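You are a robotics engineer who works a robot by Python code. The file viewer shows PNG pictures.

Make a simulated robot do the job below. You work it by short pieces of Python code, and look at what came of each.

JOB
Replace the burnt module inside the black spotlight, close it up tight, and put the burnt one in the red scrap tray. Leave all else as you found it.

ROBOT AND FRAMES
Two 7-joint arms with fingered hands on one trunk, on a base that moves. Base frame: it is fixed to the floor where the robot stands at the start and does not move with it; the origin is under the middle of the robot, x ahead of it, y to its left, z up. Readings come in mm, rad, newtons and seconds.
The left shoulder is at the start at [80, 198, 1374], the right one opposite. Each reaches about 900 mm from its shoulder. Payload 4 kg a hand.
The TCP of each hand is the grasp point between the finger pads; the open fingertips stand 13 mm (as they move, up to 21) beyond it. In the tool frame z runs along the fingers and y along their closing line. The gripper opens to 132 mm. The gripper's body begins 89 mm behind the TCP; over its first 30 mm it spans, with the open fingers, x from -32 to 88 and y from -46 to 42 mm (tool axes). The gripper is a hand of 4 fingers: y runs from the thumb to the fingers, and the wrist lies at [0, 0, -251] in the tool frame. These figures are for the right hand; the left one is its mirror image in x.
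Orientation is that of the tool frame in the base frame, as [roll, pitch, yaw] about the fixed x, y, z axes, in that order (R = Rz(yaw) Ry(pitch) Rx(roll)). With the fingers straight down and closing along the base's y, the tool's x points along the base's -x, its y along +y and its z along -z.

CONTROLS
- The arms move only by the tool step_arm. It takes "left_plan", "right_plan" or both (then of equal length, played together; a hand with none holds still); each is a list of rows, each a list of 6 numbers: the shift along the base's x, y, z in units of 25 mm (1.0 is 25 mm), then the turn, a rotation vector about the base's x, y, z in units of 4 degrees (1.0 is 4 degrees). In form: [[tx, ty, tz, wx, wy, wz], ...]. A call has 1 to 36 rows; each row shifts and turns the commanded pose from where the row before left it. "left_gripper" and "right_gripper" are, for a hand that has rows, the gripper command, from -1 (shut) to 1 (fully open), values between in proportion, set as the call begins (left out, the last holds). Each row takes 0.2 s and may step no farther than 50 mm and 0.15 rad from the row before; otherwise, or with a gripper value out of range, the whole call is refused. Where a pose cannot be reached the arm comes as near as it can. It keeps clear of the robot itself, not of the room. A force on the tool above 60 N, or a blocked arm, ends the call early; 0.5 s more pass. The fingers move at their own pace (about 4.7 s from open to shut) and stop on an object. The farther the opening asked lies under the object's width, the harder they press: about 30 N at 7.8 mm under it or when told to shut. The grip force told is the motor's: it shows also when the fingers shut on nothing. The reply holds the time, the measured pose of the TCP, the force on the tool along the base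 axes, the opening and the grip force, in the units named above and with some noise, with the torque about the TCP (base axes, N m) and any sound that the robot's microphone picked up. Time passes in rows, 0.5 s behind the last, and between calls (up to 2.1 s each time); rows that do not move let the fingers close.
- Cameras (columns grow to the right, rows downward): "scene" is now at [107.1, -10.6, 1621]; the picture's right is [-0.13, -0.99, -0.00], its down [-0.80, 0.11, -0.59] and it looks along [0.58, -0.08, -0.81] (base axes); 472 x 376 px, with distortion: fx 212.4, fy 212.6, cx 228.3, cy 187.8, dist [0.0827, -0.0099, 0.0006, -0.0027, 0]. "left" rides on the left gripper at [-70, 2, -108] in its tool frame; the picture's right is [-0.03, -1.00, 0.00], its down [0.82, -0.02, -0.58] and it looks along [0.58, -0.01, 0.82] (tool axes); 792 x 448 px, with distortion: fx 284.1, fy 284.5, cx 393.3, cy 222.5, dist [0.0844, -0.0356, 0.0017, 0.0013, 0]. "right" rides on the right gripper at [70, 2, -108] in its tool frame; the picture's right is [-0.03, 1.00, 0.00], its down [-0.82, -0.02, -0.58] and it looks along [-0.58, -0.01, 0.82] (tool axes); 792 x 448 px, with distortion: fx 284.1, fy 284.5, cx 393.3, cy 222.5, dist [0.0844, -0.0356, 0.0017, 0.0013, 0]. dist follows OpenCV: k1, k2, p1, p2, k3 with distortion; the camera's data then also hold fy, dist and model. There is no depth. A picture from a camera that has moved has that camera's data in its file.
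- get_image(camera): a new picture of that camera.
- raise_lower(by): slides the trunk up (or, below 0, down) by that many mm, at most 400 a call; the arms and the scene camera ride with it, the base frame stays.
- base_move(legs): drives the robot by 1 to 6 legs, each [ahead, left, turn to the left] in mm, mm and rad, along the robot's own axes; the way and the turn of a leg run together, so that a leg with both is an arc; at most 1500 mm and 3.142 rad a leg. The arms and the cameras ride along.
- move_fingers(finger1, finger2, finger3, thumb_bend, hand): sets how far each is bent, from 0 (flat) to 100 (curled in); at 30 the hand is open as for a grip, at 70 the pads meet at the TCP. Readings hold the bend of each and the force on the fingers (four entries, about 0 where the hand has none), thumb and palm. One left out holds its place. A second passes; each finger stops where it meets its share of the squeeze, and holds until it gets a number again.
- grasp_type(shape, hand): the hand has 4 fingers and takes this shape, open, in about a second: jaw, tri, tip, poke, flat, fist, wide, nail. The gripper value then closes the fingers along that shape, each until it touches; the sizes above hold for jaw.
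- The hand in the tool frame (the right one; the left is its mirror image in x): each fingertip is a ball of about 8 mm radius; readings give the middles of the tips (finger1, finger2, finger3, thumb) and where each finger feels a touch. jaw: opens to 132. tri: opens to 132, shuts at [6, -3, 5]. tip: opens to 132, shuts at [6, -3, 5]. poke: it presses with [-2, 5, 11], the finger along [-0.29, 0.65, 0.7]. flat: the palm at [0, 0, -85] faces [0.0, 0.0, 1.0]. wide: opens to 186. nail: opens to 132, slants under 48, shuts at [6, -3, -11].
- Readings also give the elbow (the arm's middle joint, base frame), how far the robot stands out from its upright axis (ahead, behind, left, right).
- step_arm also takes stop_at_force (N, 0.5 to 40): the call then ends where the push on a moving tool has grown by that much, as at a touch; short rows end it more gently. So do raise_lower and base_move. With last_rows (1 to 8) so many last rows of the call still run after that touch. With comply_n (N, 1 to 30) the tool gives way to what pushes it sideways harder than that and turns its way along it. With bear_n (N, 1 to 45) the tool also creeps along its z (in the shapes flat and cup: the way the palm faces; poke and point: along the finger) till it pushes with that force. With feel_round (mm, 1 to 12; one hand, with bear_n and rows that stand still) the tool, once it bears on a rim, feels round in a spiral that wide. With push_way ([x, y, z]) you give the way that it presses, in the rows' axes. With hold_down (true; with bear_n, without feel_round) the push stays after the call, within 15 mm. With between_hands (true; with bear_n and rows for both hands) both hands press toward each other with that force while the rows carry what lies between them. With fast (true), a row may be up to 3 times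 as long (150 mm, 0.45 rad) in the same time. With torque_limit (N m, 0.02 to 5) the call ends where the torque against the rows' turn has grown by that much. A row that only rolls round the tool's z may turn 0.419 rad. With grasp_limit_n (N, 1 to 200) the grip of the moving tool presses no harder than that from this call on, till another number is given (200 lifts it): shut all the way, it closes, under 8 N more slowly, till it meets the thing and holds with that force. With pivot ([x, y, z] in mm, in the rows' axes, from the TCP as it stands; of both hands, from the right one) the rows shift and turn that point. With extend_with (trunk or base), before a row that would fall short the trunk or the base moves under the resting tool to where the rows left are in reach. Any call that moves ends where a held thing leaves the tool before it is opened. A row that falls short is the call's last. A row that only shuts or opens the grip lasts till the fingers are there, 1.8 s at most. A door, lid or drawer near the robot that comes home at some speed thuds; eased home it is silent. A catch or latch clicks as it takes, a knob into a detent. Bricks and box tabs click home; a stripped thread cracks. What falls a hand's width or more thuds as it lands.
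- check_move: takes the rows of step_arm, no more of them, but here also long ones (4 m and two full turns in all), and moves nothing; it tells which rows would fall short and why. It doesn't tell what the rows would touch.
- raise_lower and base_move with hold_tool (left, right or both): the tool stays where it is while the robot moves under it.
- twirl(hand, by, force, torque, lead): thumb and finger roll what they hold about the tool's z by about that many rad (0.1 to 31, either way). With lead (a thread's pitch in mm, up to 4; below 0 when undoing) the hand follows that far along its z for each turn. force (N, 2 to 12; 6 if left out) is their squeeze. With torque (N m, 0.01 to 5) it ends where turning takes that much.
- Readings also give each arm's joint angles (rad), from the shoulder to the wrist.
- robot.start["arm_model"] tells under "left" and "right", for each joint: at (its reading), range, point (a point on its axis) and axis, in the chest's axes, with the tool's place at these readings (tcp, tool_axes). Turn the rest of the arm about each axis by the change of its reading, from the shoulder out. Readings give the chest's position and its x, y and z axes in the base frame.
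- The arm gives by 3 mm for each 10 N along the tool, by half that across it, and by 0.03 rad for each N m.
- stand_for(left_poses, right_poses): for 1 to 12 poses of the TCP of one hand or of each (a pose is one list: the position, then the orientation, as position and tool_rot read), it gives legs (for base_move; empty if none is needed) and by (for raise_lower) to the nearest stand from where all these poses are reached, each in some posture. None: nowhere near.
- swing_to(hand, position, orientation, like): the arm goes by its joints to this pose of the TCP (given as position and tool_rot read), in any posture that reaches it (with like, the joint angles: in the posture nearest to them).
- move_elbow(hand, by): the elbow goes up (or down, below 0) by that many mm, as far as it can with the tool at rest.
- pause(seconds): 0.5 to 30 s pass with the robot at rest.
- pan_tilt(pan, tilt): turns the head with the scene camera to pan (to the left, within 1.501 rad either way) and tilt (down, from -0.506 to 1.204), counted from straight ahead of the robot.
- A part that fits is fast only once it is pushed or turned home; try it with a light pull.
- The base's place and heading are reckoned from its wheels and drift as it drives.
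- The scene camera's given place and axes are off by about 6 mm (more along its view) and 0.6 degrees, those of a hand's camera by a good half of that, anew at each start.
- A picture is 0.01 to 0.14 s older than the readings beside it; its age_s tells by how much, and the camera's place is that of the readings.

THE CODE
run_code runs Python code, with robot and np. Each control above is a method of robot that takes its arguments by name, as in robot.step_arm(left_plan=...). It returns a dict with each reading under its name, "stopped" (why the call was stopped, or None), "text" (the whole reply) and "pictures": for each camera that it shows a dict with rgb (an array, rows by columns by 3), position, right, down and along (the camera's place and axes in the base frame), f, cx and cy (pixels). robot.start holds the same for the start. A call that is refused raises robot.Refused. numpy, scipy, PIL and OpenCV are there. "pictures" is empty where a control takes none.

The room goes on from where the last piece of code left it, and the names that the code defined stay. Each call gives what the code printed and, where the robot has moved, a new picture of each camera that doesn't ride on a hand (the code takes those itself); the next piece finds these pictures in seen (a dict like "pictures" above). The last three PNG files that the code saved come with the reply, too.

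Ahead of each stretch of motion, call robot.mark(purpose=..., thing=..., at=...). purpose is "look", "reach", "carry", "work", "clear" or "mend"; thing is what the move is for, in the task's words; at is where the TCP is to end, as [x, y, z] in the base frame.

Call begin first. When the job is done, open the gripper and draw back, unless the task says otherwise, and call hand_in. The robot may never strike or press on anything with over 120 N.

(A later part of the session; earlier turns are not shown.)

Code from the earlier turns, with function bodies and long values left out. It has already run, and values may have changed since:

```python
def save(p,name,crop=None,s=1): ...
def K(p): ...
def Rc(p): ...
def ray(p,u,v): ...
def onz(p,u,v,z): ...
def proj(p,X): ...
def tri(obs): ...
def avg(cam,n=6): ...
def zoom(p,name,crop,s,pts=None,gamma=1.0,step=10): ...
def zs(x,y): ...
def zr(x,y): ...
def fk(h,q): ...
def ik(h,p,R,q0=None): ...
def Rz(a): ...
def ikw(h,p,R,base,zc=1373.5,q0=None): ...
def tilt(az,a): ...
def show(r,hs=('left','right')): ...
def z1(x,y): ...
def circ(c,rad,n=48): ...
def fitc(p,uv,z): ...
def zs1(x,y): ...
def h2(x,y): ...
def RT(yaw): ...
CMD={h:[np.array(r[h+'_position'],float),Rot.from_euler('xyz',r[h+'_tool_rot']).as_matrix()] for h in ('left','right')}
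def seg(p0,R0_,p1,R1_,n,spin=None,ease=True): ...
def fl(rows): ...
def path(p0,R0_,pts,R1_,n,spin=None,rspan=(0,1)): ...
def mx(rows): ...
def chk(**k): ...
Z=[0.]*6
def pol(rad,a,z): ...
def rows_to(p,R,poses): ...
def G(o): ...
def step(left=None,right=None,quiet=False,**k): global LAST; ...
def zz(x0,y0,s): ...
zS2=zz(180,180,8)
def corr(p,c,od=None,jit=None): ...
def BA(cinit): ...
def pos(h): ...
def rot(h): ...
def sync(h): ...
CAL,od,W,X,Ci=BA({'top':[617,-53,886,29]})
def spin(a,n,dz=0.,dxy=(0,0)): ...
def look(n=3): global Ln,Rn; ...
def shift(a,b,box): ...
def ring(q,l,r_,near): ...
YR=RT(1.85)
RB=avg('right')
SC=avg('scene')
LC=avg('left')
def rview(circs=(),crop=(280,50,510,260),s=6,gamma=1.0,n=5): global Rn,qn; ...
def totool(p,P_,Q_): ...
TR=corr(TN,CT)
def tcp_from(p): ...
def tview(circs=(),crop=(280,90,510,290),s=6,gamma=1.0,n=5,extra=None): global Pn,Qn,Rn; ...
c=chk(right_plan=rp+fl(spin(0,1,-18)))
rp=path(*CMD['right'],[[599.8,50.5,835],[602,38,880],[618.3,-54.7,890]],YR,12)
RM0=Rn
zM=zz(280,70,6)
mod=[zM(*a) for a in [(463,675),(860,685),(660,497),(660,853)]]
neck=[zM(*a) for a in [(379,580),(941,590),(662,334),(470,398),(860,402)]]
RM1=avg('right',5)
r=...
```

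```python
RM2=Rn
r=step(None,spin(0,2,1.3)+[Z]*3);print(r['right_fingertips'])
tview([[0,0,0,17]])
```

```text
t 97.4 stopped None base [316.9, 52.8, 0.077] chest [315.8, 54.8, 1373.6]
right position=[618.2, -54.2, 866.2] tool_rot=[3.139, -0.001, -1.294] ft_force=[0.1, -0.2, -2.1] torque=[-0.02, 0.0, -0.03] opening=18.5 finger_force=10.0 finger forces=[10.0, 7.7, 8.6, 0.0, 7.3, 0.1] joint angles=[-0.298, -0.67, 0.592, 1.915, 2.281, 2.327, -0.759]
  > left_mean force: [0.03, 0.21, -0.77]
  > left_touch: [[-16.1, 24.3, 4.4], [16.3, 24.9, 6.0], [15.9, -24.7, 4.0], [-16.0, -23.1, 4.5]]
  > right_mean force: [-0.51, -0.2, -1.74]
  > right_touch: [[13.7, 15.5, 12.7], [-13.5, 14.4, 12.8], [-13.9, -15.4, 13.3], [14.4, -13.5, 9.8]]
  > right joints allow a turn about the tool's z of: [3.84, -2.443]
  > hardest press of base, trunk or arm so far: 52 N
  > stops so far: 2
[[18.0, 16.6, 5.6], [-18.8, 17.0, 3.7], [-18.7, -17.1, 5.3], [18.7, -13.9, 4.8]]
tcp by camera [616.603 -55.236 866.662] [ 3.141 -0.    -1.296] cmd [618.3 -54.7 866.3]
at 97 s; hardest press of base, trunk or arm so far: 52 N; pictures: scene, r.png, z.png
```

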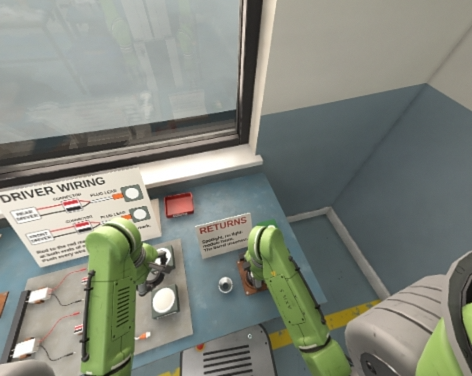

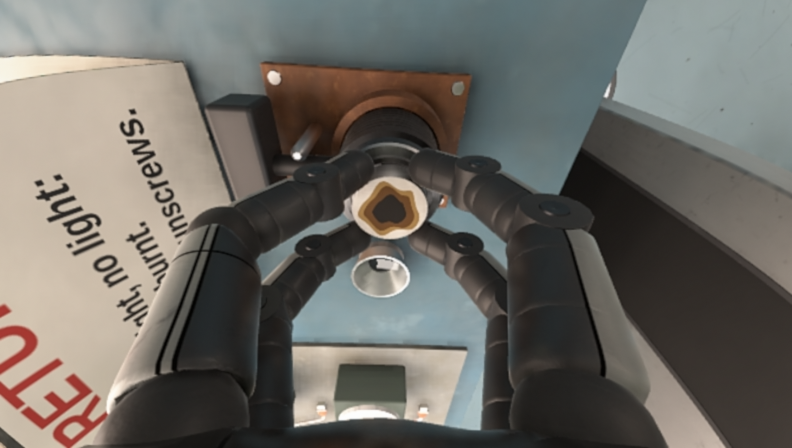

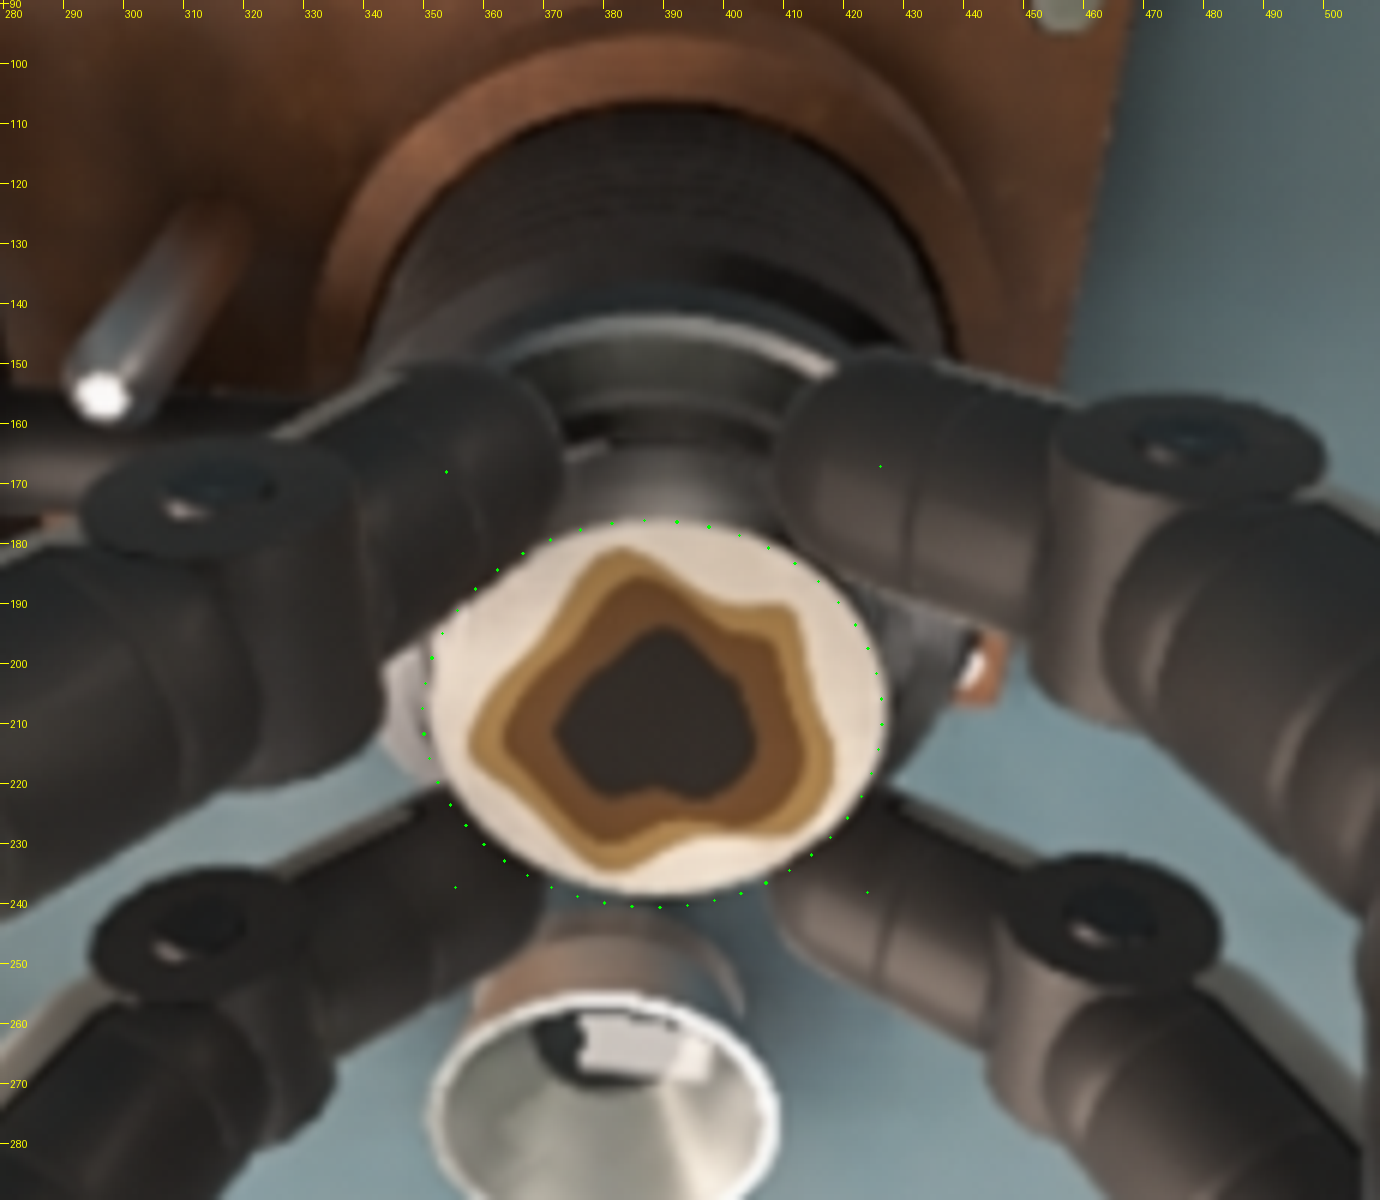

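```python
zoom(RM1,'a.png',(330,125,450,215),12,gamma=0.8,step=5)
zoom(RM0,'b.png',(330,110,450,200),12,gamma=0.8,step=5)
zoom(RB,'c.png',(450,325,520,410),14,gamma=1.3,step=5)
for p,v0,v1 in ((RM1,140,178),(RM0,122,156)):
    print([(v,int(p['rgb'][v,384:394].mean())) for v in range(v0,v1)])
for v in (142,145,155,157,163,174.3):
    print(v,[round(onz(TR,389,v,z)[0],1) for z in (0,8,10,12,14,16)])
```

```text
[(140, 39), (141, 38), (142, 60), (143, 103), (144, 121), (145, 123), (146, 115), (147, 107), (148, 103), (149, 102), (150, 98), (151, 97), (152, 95), (153, 93), (154, 89), (155, 83), (156, 74), (157, 70), (158, 65), (159, 61), (160, 60), (161, 60), (162, 59), (163, 54), (164, 57), (165, 64), (166, 71), (167, 77), (168, 85), (169, 95), (170, 108), (171, 119), (172, 126), (173, 131), (174, 147), (175, 181), (176, 204), (177, 212)]
[(122, 40), (123, 40), (124, 38), (125, 55), (126, 98), (127, 119), (128, 134), (129, 146), (130, 151), (131, 149), (132, 147), (133, 147), (134, 148), (135, 147), (136, 137), (137, 101), (138, 76), (139, 92), (140, 105), (141, 107), (142, 102), (143, 88), (144, 79), (145, 83), (146, 90), (147, 96), (148, 101), (149, 107), (150, 117), (151, 125), (152, 145), (153, 180), (154, 212), (155, 218)]
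142 [np.float64(31.2), np.float64(28.4), np.float64(27.6), np.float64(26.9), np.float64(26.2), np.float64(25.5)]
145 [np.float64(30.1), np.float64(27.1), np.float64(26.4), np.float64(25.6), np.float64(24.9), np.float64(24.2)]
155 [np.float64(26.1), np.float64(22.8), np.float64(22.0), np.float64(21.2), np.float64(20.4), np.float64(19.6)]
157 [np.float64(25.3), np.float64(22.0), np.float64(21.1), np.float64(20.3), np.float64(19.5), np.float64(18.6)]
163 [np.float64(22.8), np.float64(19.3), np.float64(18.4), np.float64(17.5), np.float64(16.6), np.float64(15.8)]
174.3 [np.float64(17.9), np.float64(14.0), np.float64(13.0), np.float64(12.1), np.float64(11.1), np.float64(10.1)]
at 97 s; hardest press of base, trunk or arm so far: 52 N; pictures: a.png, b.png, c.png
```

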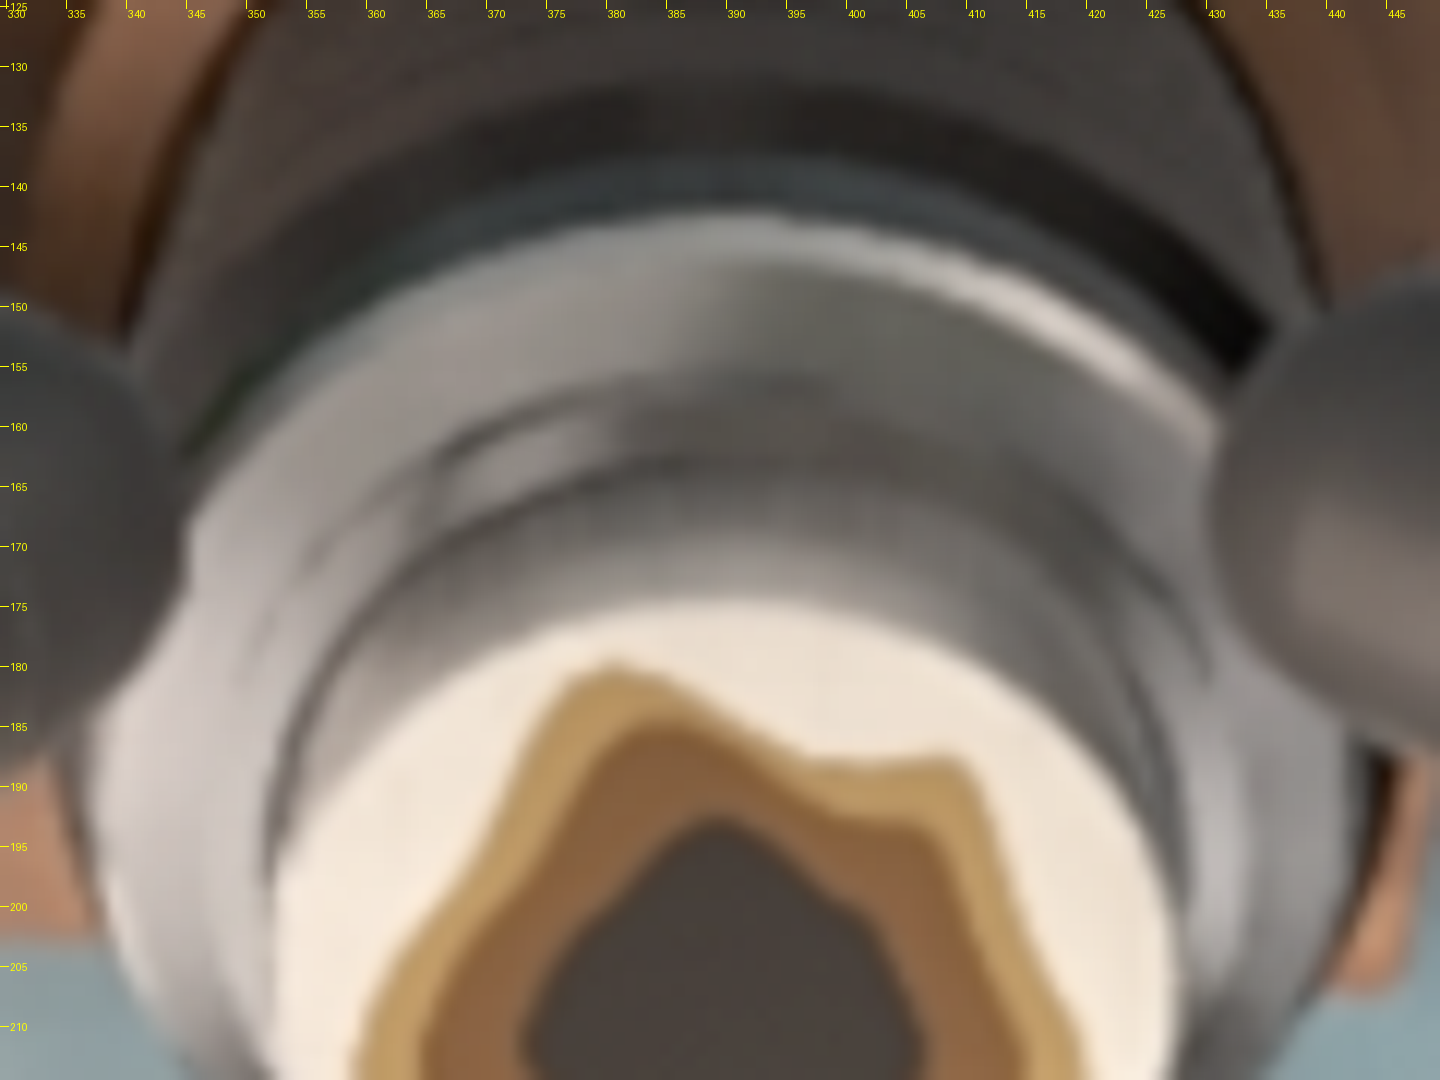

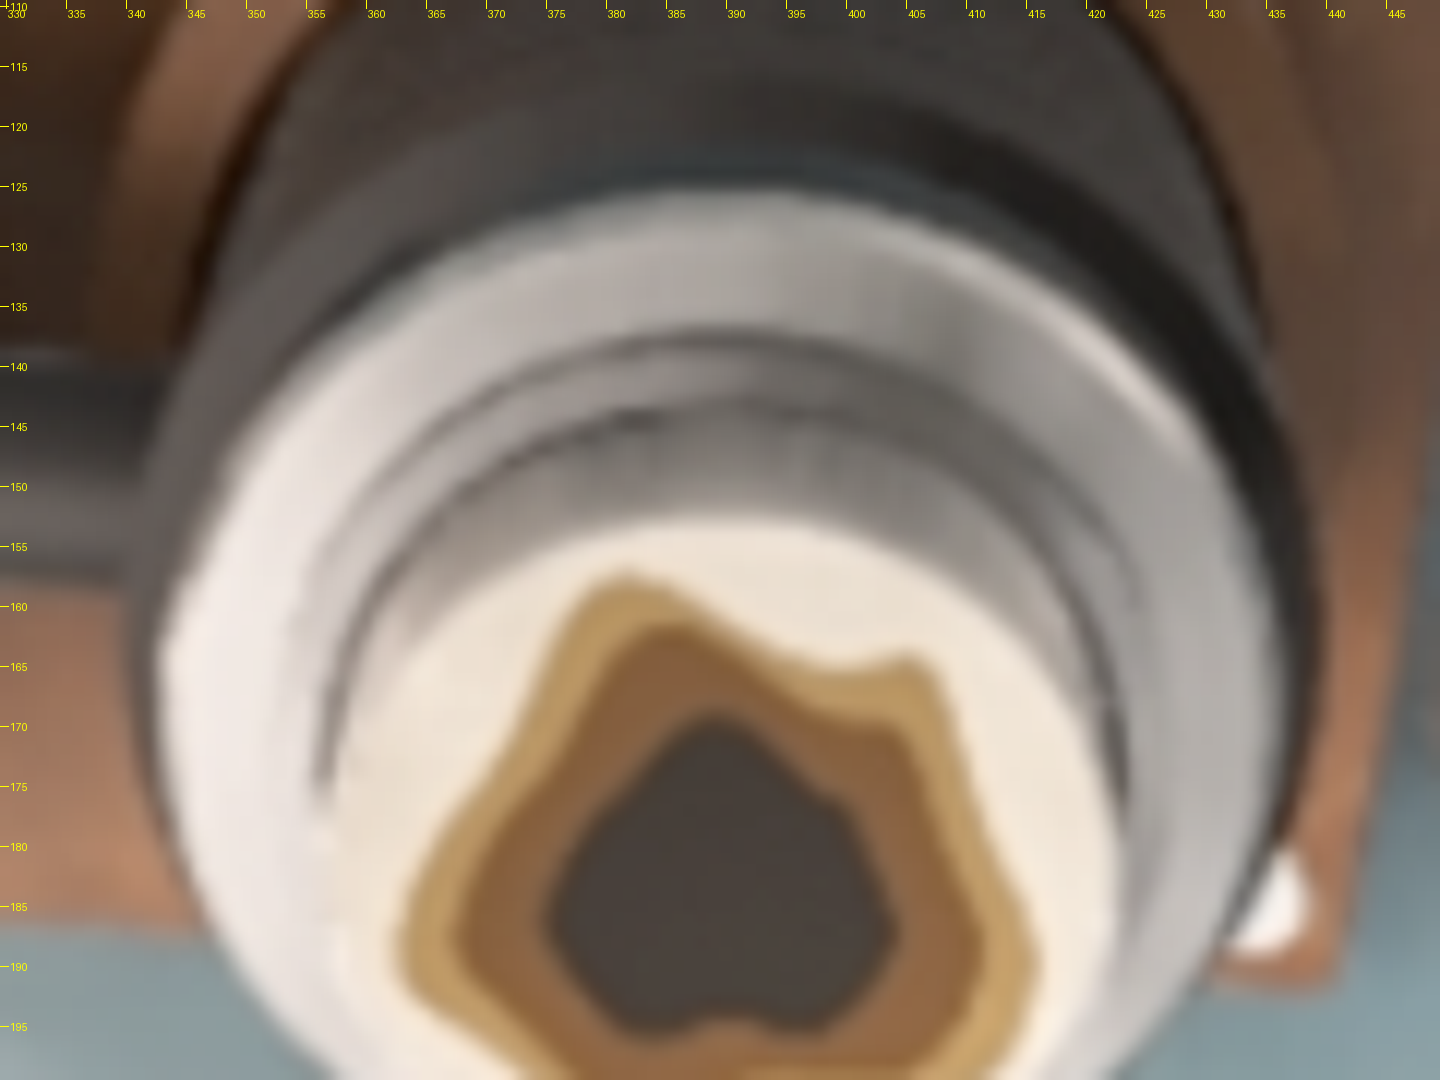

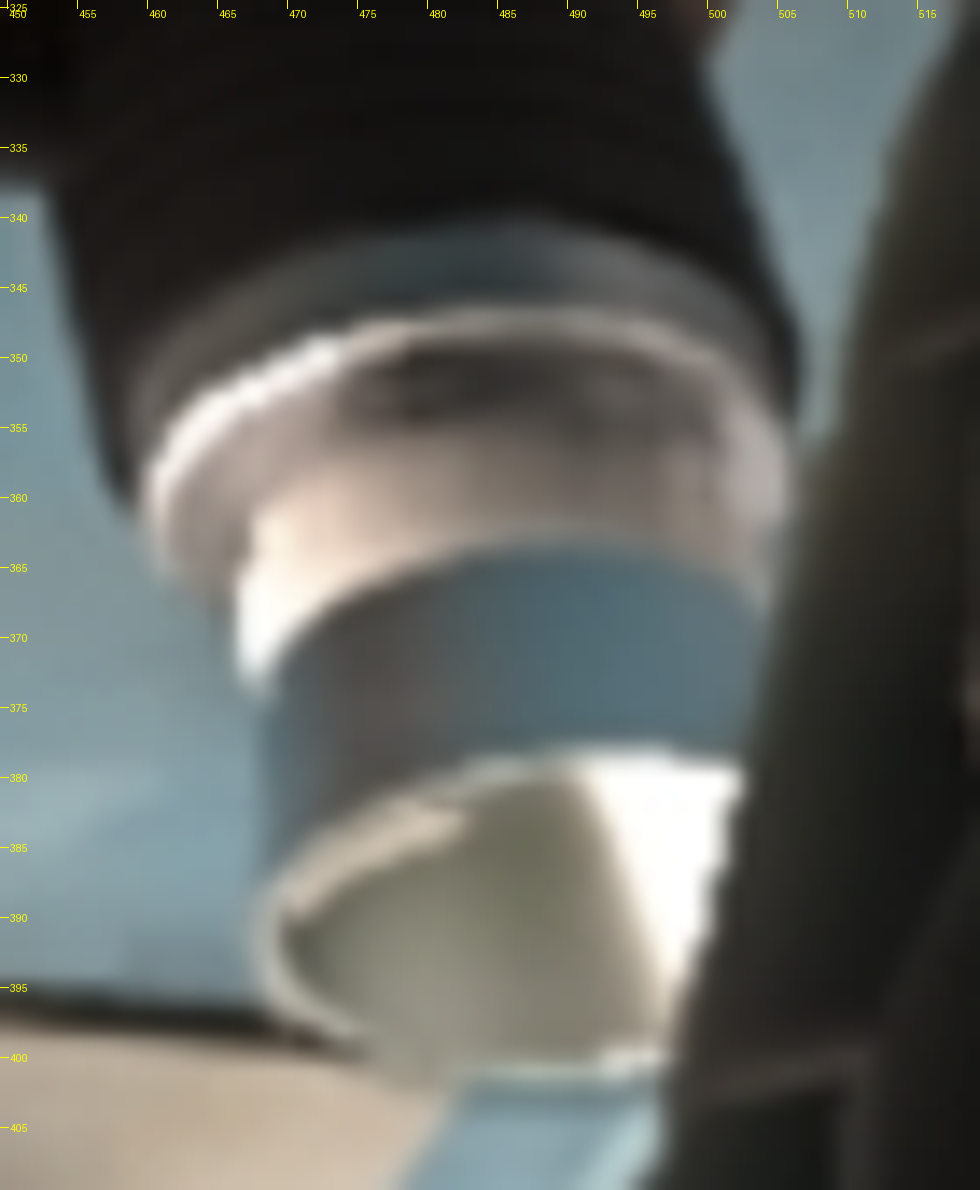

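```python
robot.mark(purpose='mend',thing='grip on the burnt module',at=[618,-54.3,868])
r=step(None,[Z,Z]+spin(0,1,1.2),right_gripper=G(27),quiet=True);print(pos('right'),r['right_opening'],r['right_finger forces'])
RM3=avg('right',5);PM3=pos('right');CM3=CMD['right'][0].copy()
r=step(None,[Z]*3,right_gripper=-1,grasp_limit_n=8);print(r['right_fingertips'])
tview([[0,0,3,17]])
```

```text
[618.2 -55.3 868.7] 28.1 [0.1, 0.0, 0.1, 0.0, 0.0, 0.1]
t 101.0 stopped None base [316.9, 52.8, 0.077] chest [315.5, 54.7, 1373.6]
right position=[618.0, -55.4, 868.8] tool_rot=[3.141, 0.001, -1.294] ft_force=[-1.8, -0.2, 0.6] torque=[0.02, 0.04, -0.02] opening=14.5 finger_force=7.9 finger forces=[7.3, 8.3, 8.3, 0.0, 6.8, 0.1] joint angles=[-0.298, -0.675, 0.597, 1.918, 2.276, 2.335, -0.764]
  > left_mean force: [0.06, 0.32, -0.5]
  > left_touch: [[-16.0, 23.7, 5.4], [16.1, 25.1, 5.4], [16.2, -24.4, 4.2], [-16.2, -22.6, 5.5]]
  > right_mean force: [-0.48, -0.2, 0.58]
  > right_touch: [[14.0, 14.6, 12.8], [-14.4, 13.4, 13.5], [-14.0, -17.2, 14.3], [15.0, -8.8, 5.6]]
  > right joints allow a turn about the tool's z of: [3.84, -2.443]
  > hardest press of base, trunk or arm so far: 52 N
  > stops so far: 2
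[[18.5, 16.4, 6.3], [-17.9, 14.6, 5.4], [-18.6, -18.0, 4.5], [18.9, -13.4, 3.9]]
tcp by camera [616.716 -54.723 868.176] [ 3.139 -0.002 -1.298] cmd [618.3 -54.7 867.5]
at 101 s; hardest press of base, trunk or arm so far: 52 N; pictures: scene, r.png, z.png
```

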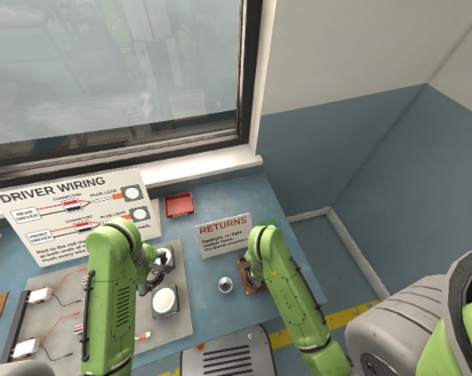

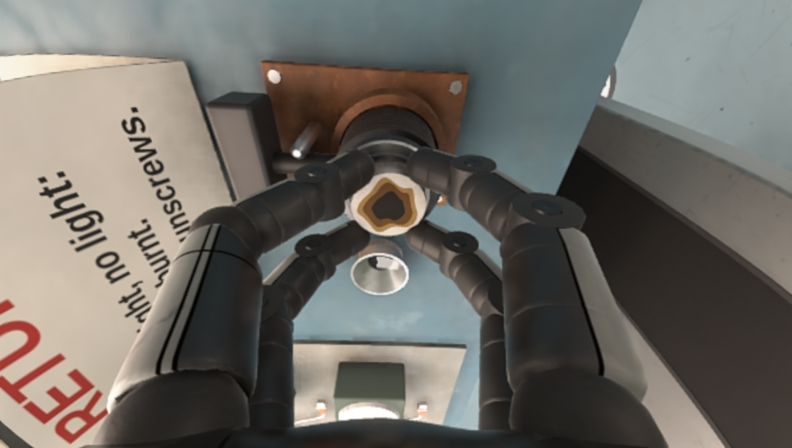

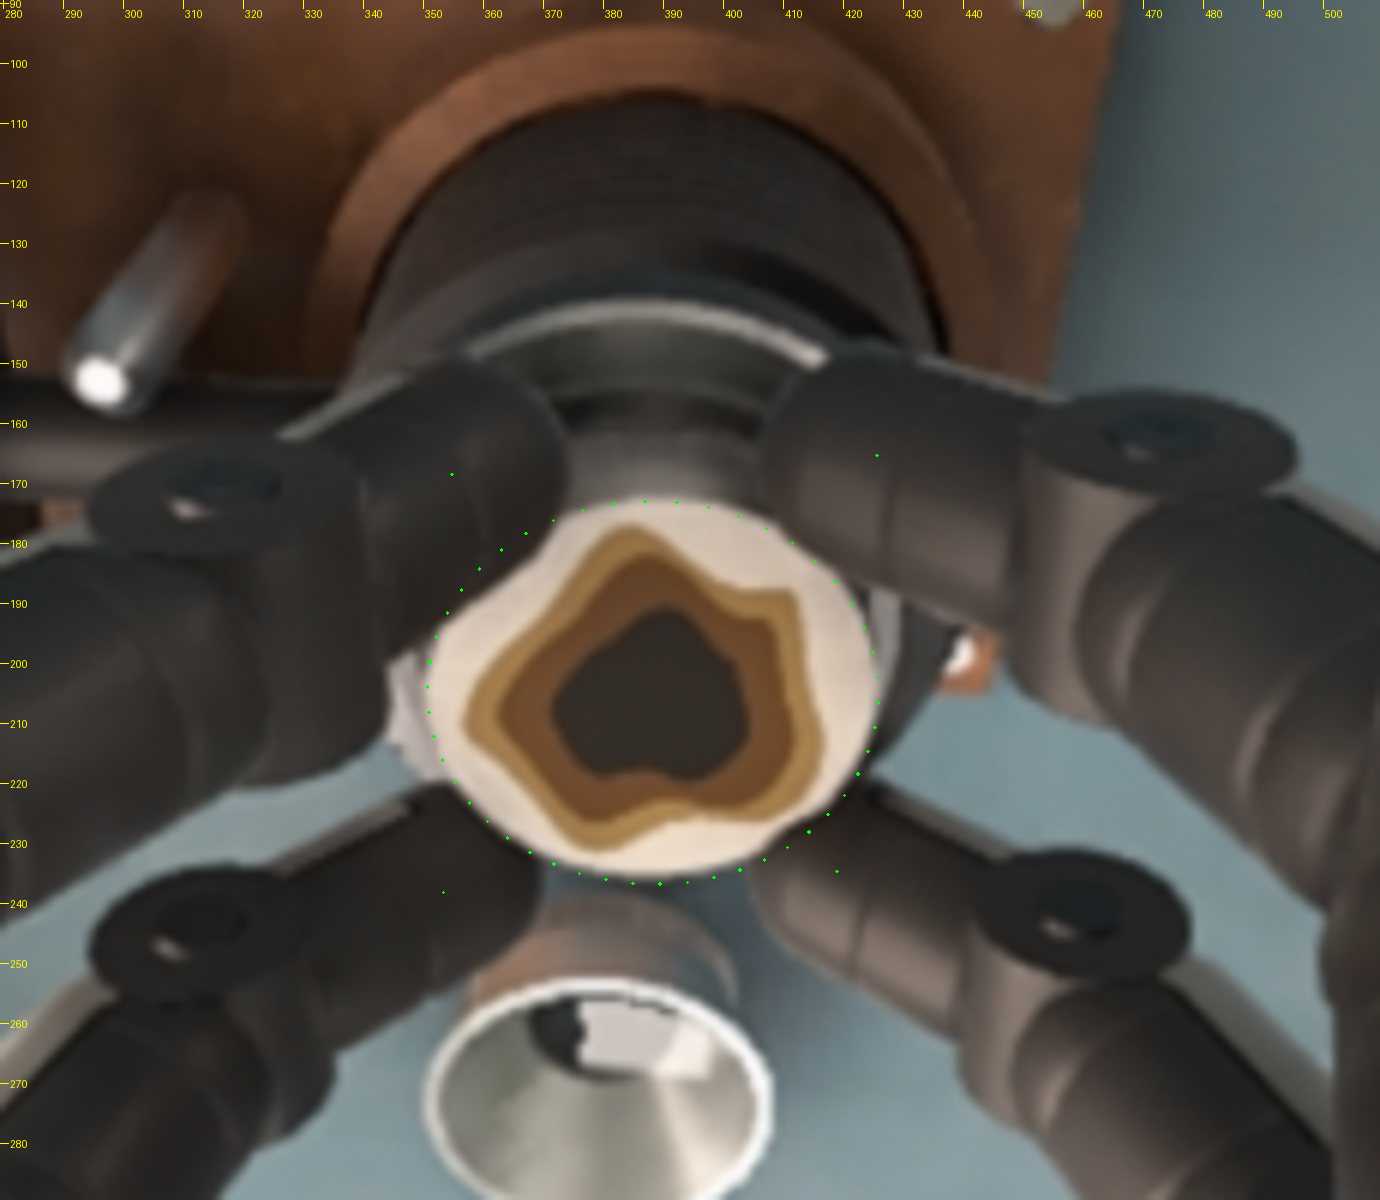

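```python
def edge_fit(p,cam,c0,rad,z,angs,sign=-1,w=2.5):
    """sub-pixel edge of a circle in the plane z of the frame of cam"""
    from scipy.ndimage import map_coordinates, gaussian_filter1d
    g=p['rgb'].astype(float).mean(2);out=[]
    rs=np.arange(rad-w,rad+w,.05)
    for a in np.radians(angs):
        Xs=np.stack([c0[0]+rs*np.cos(a),c0[1]+rs*np.sin(a),0*rs+z],1);uv=proj(cam,Xs)
        d=gaussian_filter1d(map_coordinates(g,[uv[:,1],uv[:,0]],order=3),5,order=1)*sign
        out.append(tuple(uv[np.argmax(d)]))
    return out
uv=edge_fit(RM3,TR,(0,0),17,3.5,[0,15,-15,90,-90,180,165,195,105,-105,75],w=1.5)
for z in (2.5,3.5,4.5): print(z,fitc(TR,uv,z))
d=YR@np.array([-18,0,1.1])
robot.mark(purpose='mend',thing='grip on the burnt module',at=[float(x) for x in CMD['right'][0]+d])
r=step(None,[Z],right_gripper=G(46),quiet=True);print(r['right_opening'])
r=step(None,path(*CMD['right'],[CMD['right'][0]+d],YR,4),stop_at_force=3)
tview([[18,0,2.4,17]])
```

```text
2.5 (array([ 1.3, -0.7]), np.float64(16.7), np.float64(0.08))
3.5 (array([ 0.7, -0.7]), np.float64(16.8), np.float64(0.08))
4.5 (array([ 0.1, -0.7]), np.float64(17.0), np.float64(0.08))
45.4
t 103.7 stopped None base [316.9, 52.8, 0.077] chest [315.9, 54.9, 1373.6]
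right position=[612.2, -37.7, 865.9] tool_rot=[3.141, -0.001, -1.296] ft_force=[0.6, -0.8, 0.4] torque=[0.01, 0.02, -0.01] opening=45.4 finger_force=0.0 finger forces=[0.1, 0.0, 0.1, 0.1, 0.0, 0.0] joint angles=[-0.38, -0.66, 0.585, 1.918, 2.274, 2.337, -0.686]
  > left_touch: [[-16.0, 24.1, 4.9], [16.5, 25.5, 5.0], [16.0, -24.5, 3.4], [-15.4, -22.8, 4.7]]
  > right joints allow a turn about the tool's z of: [3.665, -2.443]
  > hardest press of base, trunk or arm so far: 52 N
  > stops so far: 2
tcp by camera [611.509 -37.35  868.673] [ 3.14  -0.    -1.297] cmd [613.339 -37.397 866.4  ]
at 104 s; hardest press of base, trunk or arm so far: 52 N; pictures: scene, r.png, z.png
```

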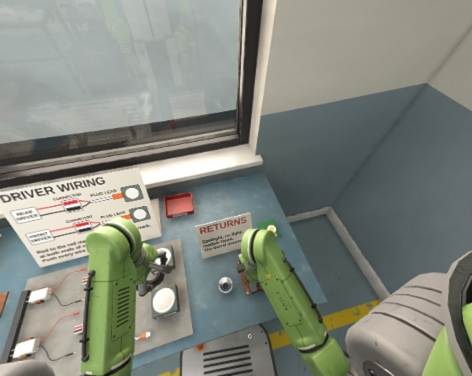

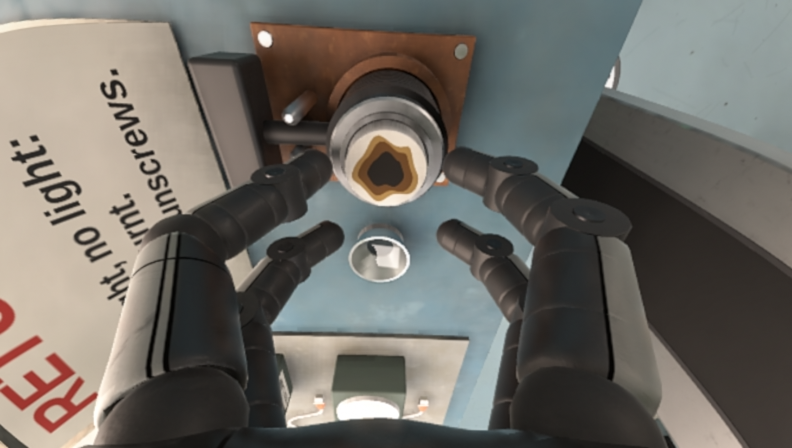

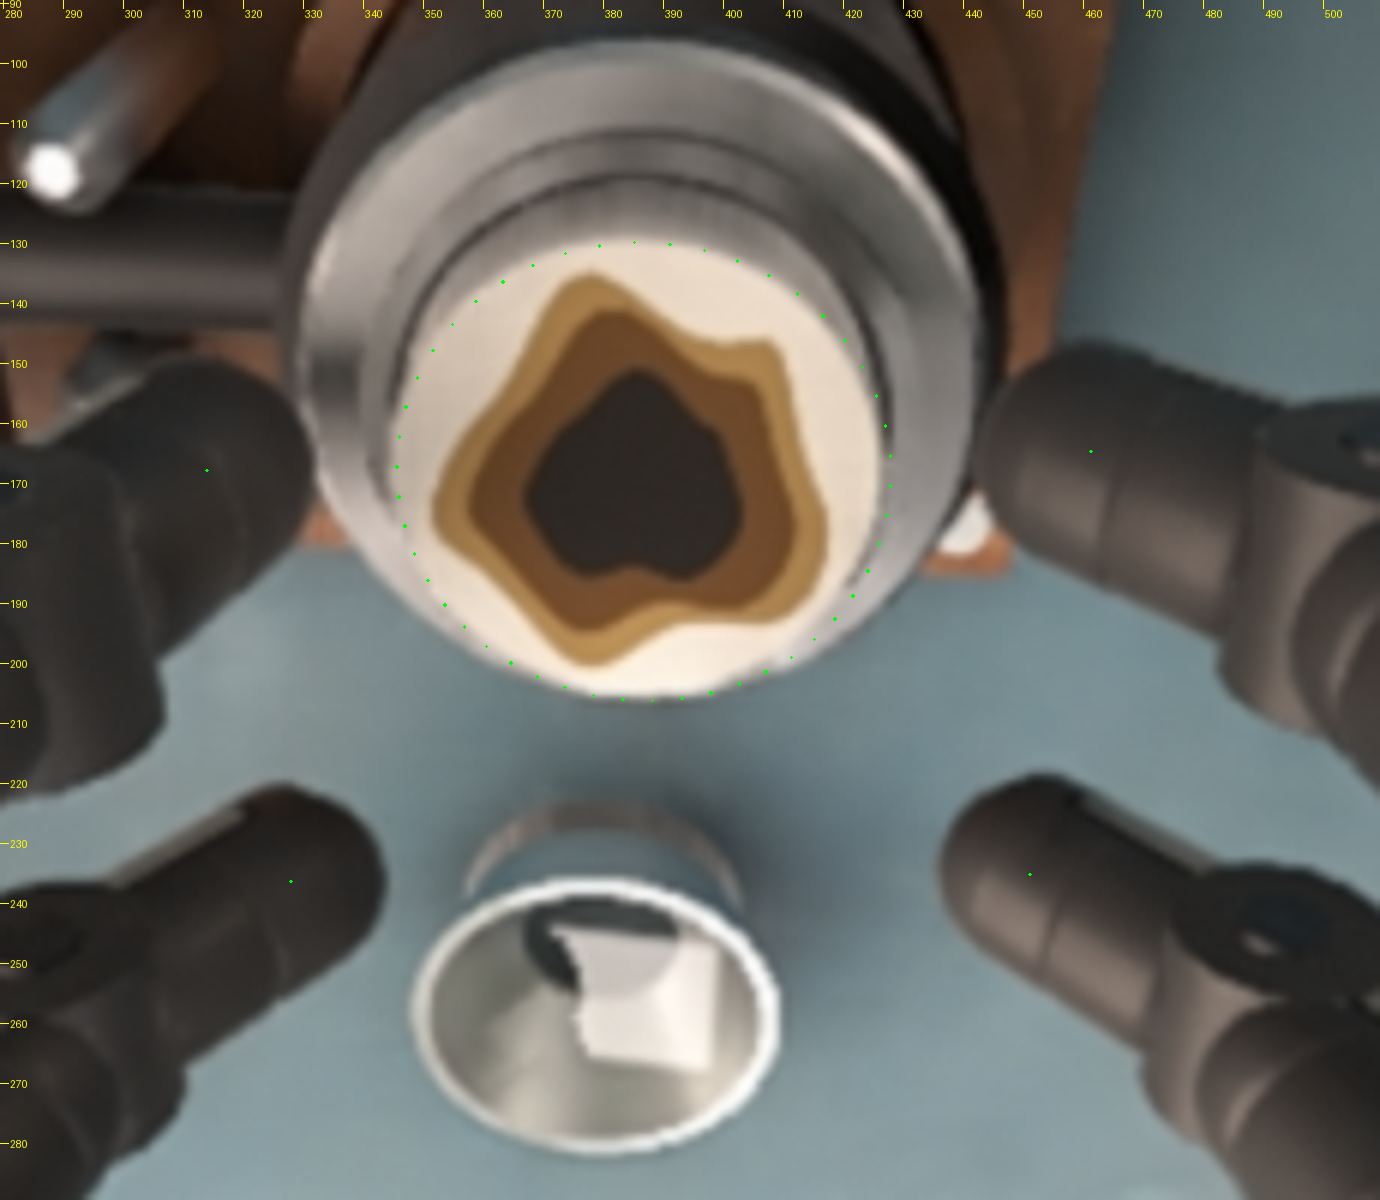

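```python
RM4=Rn;PM4=pos('right');CM4=CMD['right'][0].copy()
r=step(None,[Z]*3,right_gripper=G(22),grasp_limit_n=8);print(r['right_fingertips'],r['right_bend'])
tview([[18,0,2.4,17]])
```

```text
t 105.6 stopped None base [316.9, 52.8, 0.077] chest [316.0, 54.9, 1373.6]
right position=[612.4, -37.8, 865.9] tool_rot=[-3.141, -0.001, -1.294] ft_force=[0.5, 0.2, 0.1] torque=[0.0, -0.01, -0.01] opening=25.7 finger_force=7.6 finger forces=[7.5, 0.1, 0.0, 0.0, 8.3, 0.1] joint angles=[-0.379, -0.66, 0.585, 1.918, 2.276, 2.335, -0.686]
  > left_mean force: [0.08, -0.08, -0.68]
  > left_touch: [[-15.7, 24.7, 4.8], [16.8, 25.5, 4.6], [16.2, -23.8, 3.6], [-15.7, -22.9, 5.3]]
  > right_mean force: [0.09, 0.21, -0.01]
  > right_touch: [[18.4, 17.1, 4.6], -, -, [18.7, -17.4, 4.5]]
  > right joints allow a turn about the tool's z of: [3.665, -2.443]
  > hardest press of base, trunk or arm so far: 52 N
  > stops so far: 2
[[18.3, 22.9, 5.2], [-17.7, 9.3, 0.4], [-17.9, -9.0, 0.8], [18.9, -22.8, 5.3]] [61.0, 71.0, 71.0, 61.0]
tcp by camera [611.76  -37.443 868.546] [ 3.14   0.001 -1.296] cmd [613.339 -37.397 866.4  ]
at 106 s; hardest press of base, trunk or arm so far: 52 N; pictures: scene, r.png, z.png
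```

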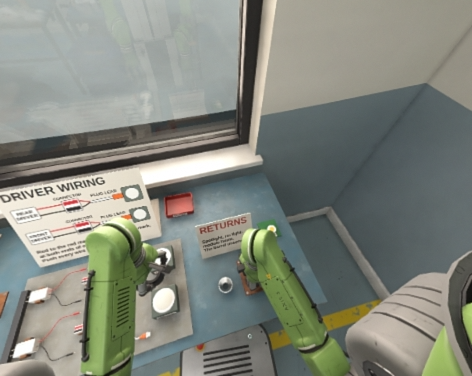

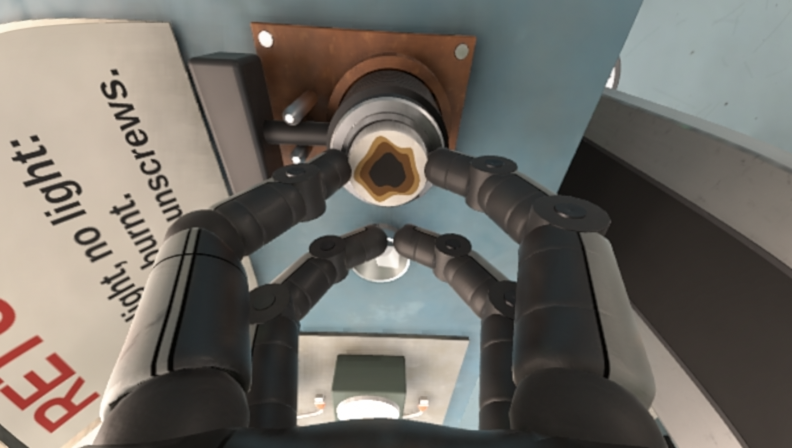

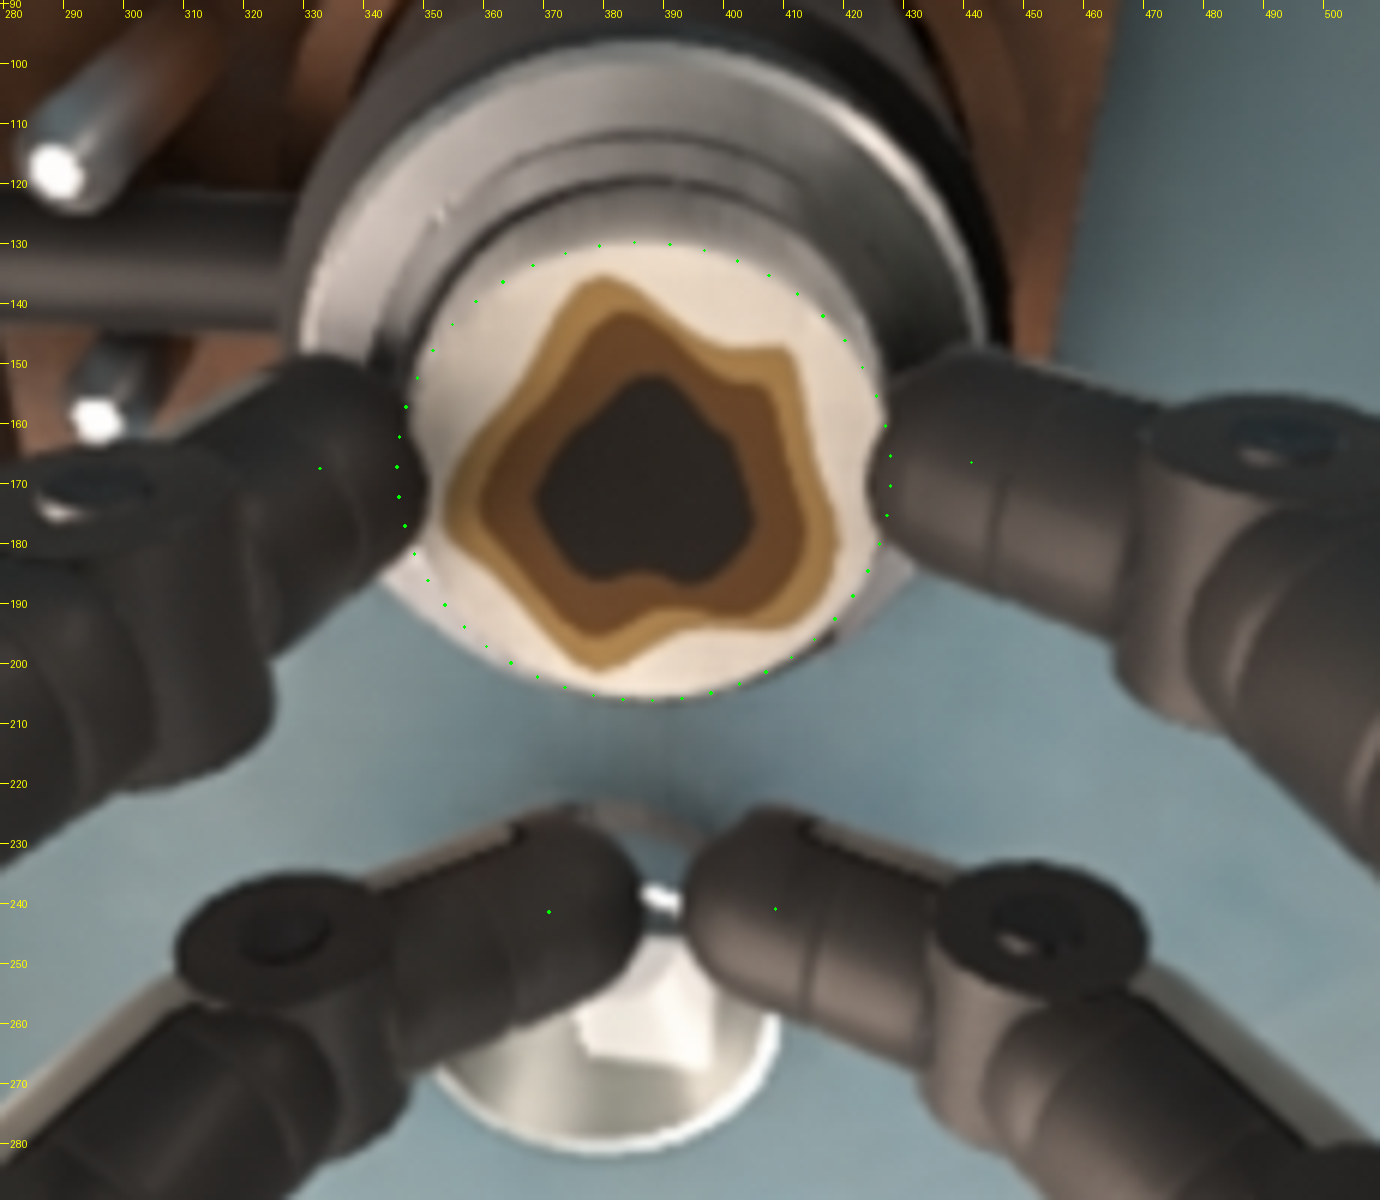

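```python
RM5=Rn
robot.mark(purpose='carry',thing='burnt module',at=[925,245,800])
r=step(None,spin(0,4,10),stop_at_force=2.5)
tview([[18,0,2.4,17]],crop=(280,60,510,260));RM6=Rn;CM6=CMD['right'][0].copy();PM6=pos('right')
qL=corr(LC,CAL['left']);h15=lambda x,y:(x/1.5-.5,y/1.5-.5)
print('BR',tri([(qL,*h15(66,332)),(W['S2'],*zS2(374,121)),(W['R2'],*h2(947,653))]))
print('FR',tri([(qL,*h15(155,277)),(W['S2'],*zS2(372,275)),(W['R2'],*h2(985,558))]))
print('BL',tri([(qL,*h15(218,437)),(W['S2'],*zS2(163,121))]))
print('signTL',tri([(qL,*h15(127,250)),(W['S2'],*zS2(368,417))]))
print('wiring sign',tri([(W['S0'],121,117),(W['S2'],184.5,164)]),onz(W['S2'],191,221,779))
zoom(SC,'s.png',(110,140,290,270),7)
```

```text
t 106.9 stopped None base [316.9, 52.8, 0.077] chest [315.8, 54.8, 1373.6]
right position=[612.7, -39.1, 877.3] tool_rot=[-3.141, -0.001, -1.294] ft_force=[0.3, -0.5, -1.3] torque=[-0.01, 0.02, -0.01] opening=25.6 finger_force=7.9 finger forces=[7.9, 0.1, 0.0, 0.1, 8.0, 0.0] joint angles=[-0.379, -0.675, 0.621, 1.923, 2.241, 2.384, -0.721]
  > left_touch: [[-16.5, 23.9, 3.6], [15.9, 25.8, 4.3], [15.4, -23.5, 4.5], [-16.5, -23.4, 6.0]]
  > right_touch: [[17.9, 17.0, 4.7], -, -, [19.3, -17.1, 5.3]]
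  > right joints allow a turn about the tool's z of: [3.84, -2.443]
  > hardest press of base, trunk or arm so far: 52 N
  > stops so far: 2
tcp by camera [611.939 -38.243 877.501] [ 3.141 -0.001 -1.297] cmd [613.339 -37.397 876.4  ]
BR (array([1001.215,  190.555,  808.515]), [3.2, 1.6, 1.7])
FR (array([905.193, 175.823, 805.224]), [0.3, 0.2, 0.4])
BL (array([983.431, 309.638, 806.998]), [2.1, 2.1])
signTL (array([776.955, 151.563, 911.39 ]), [1.8, 1.8])
wiring sign (array([ 963.455,  340.241, 1029.557]), [0.1, 0.1]) [859.374 322.489 779.   ]
at 107 s; hardest press of base, trunk or arm so far: 52 N; pictures: scene, r.png, z.png, s.png
```

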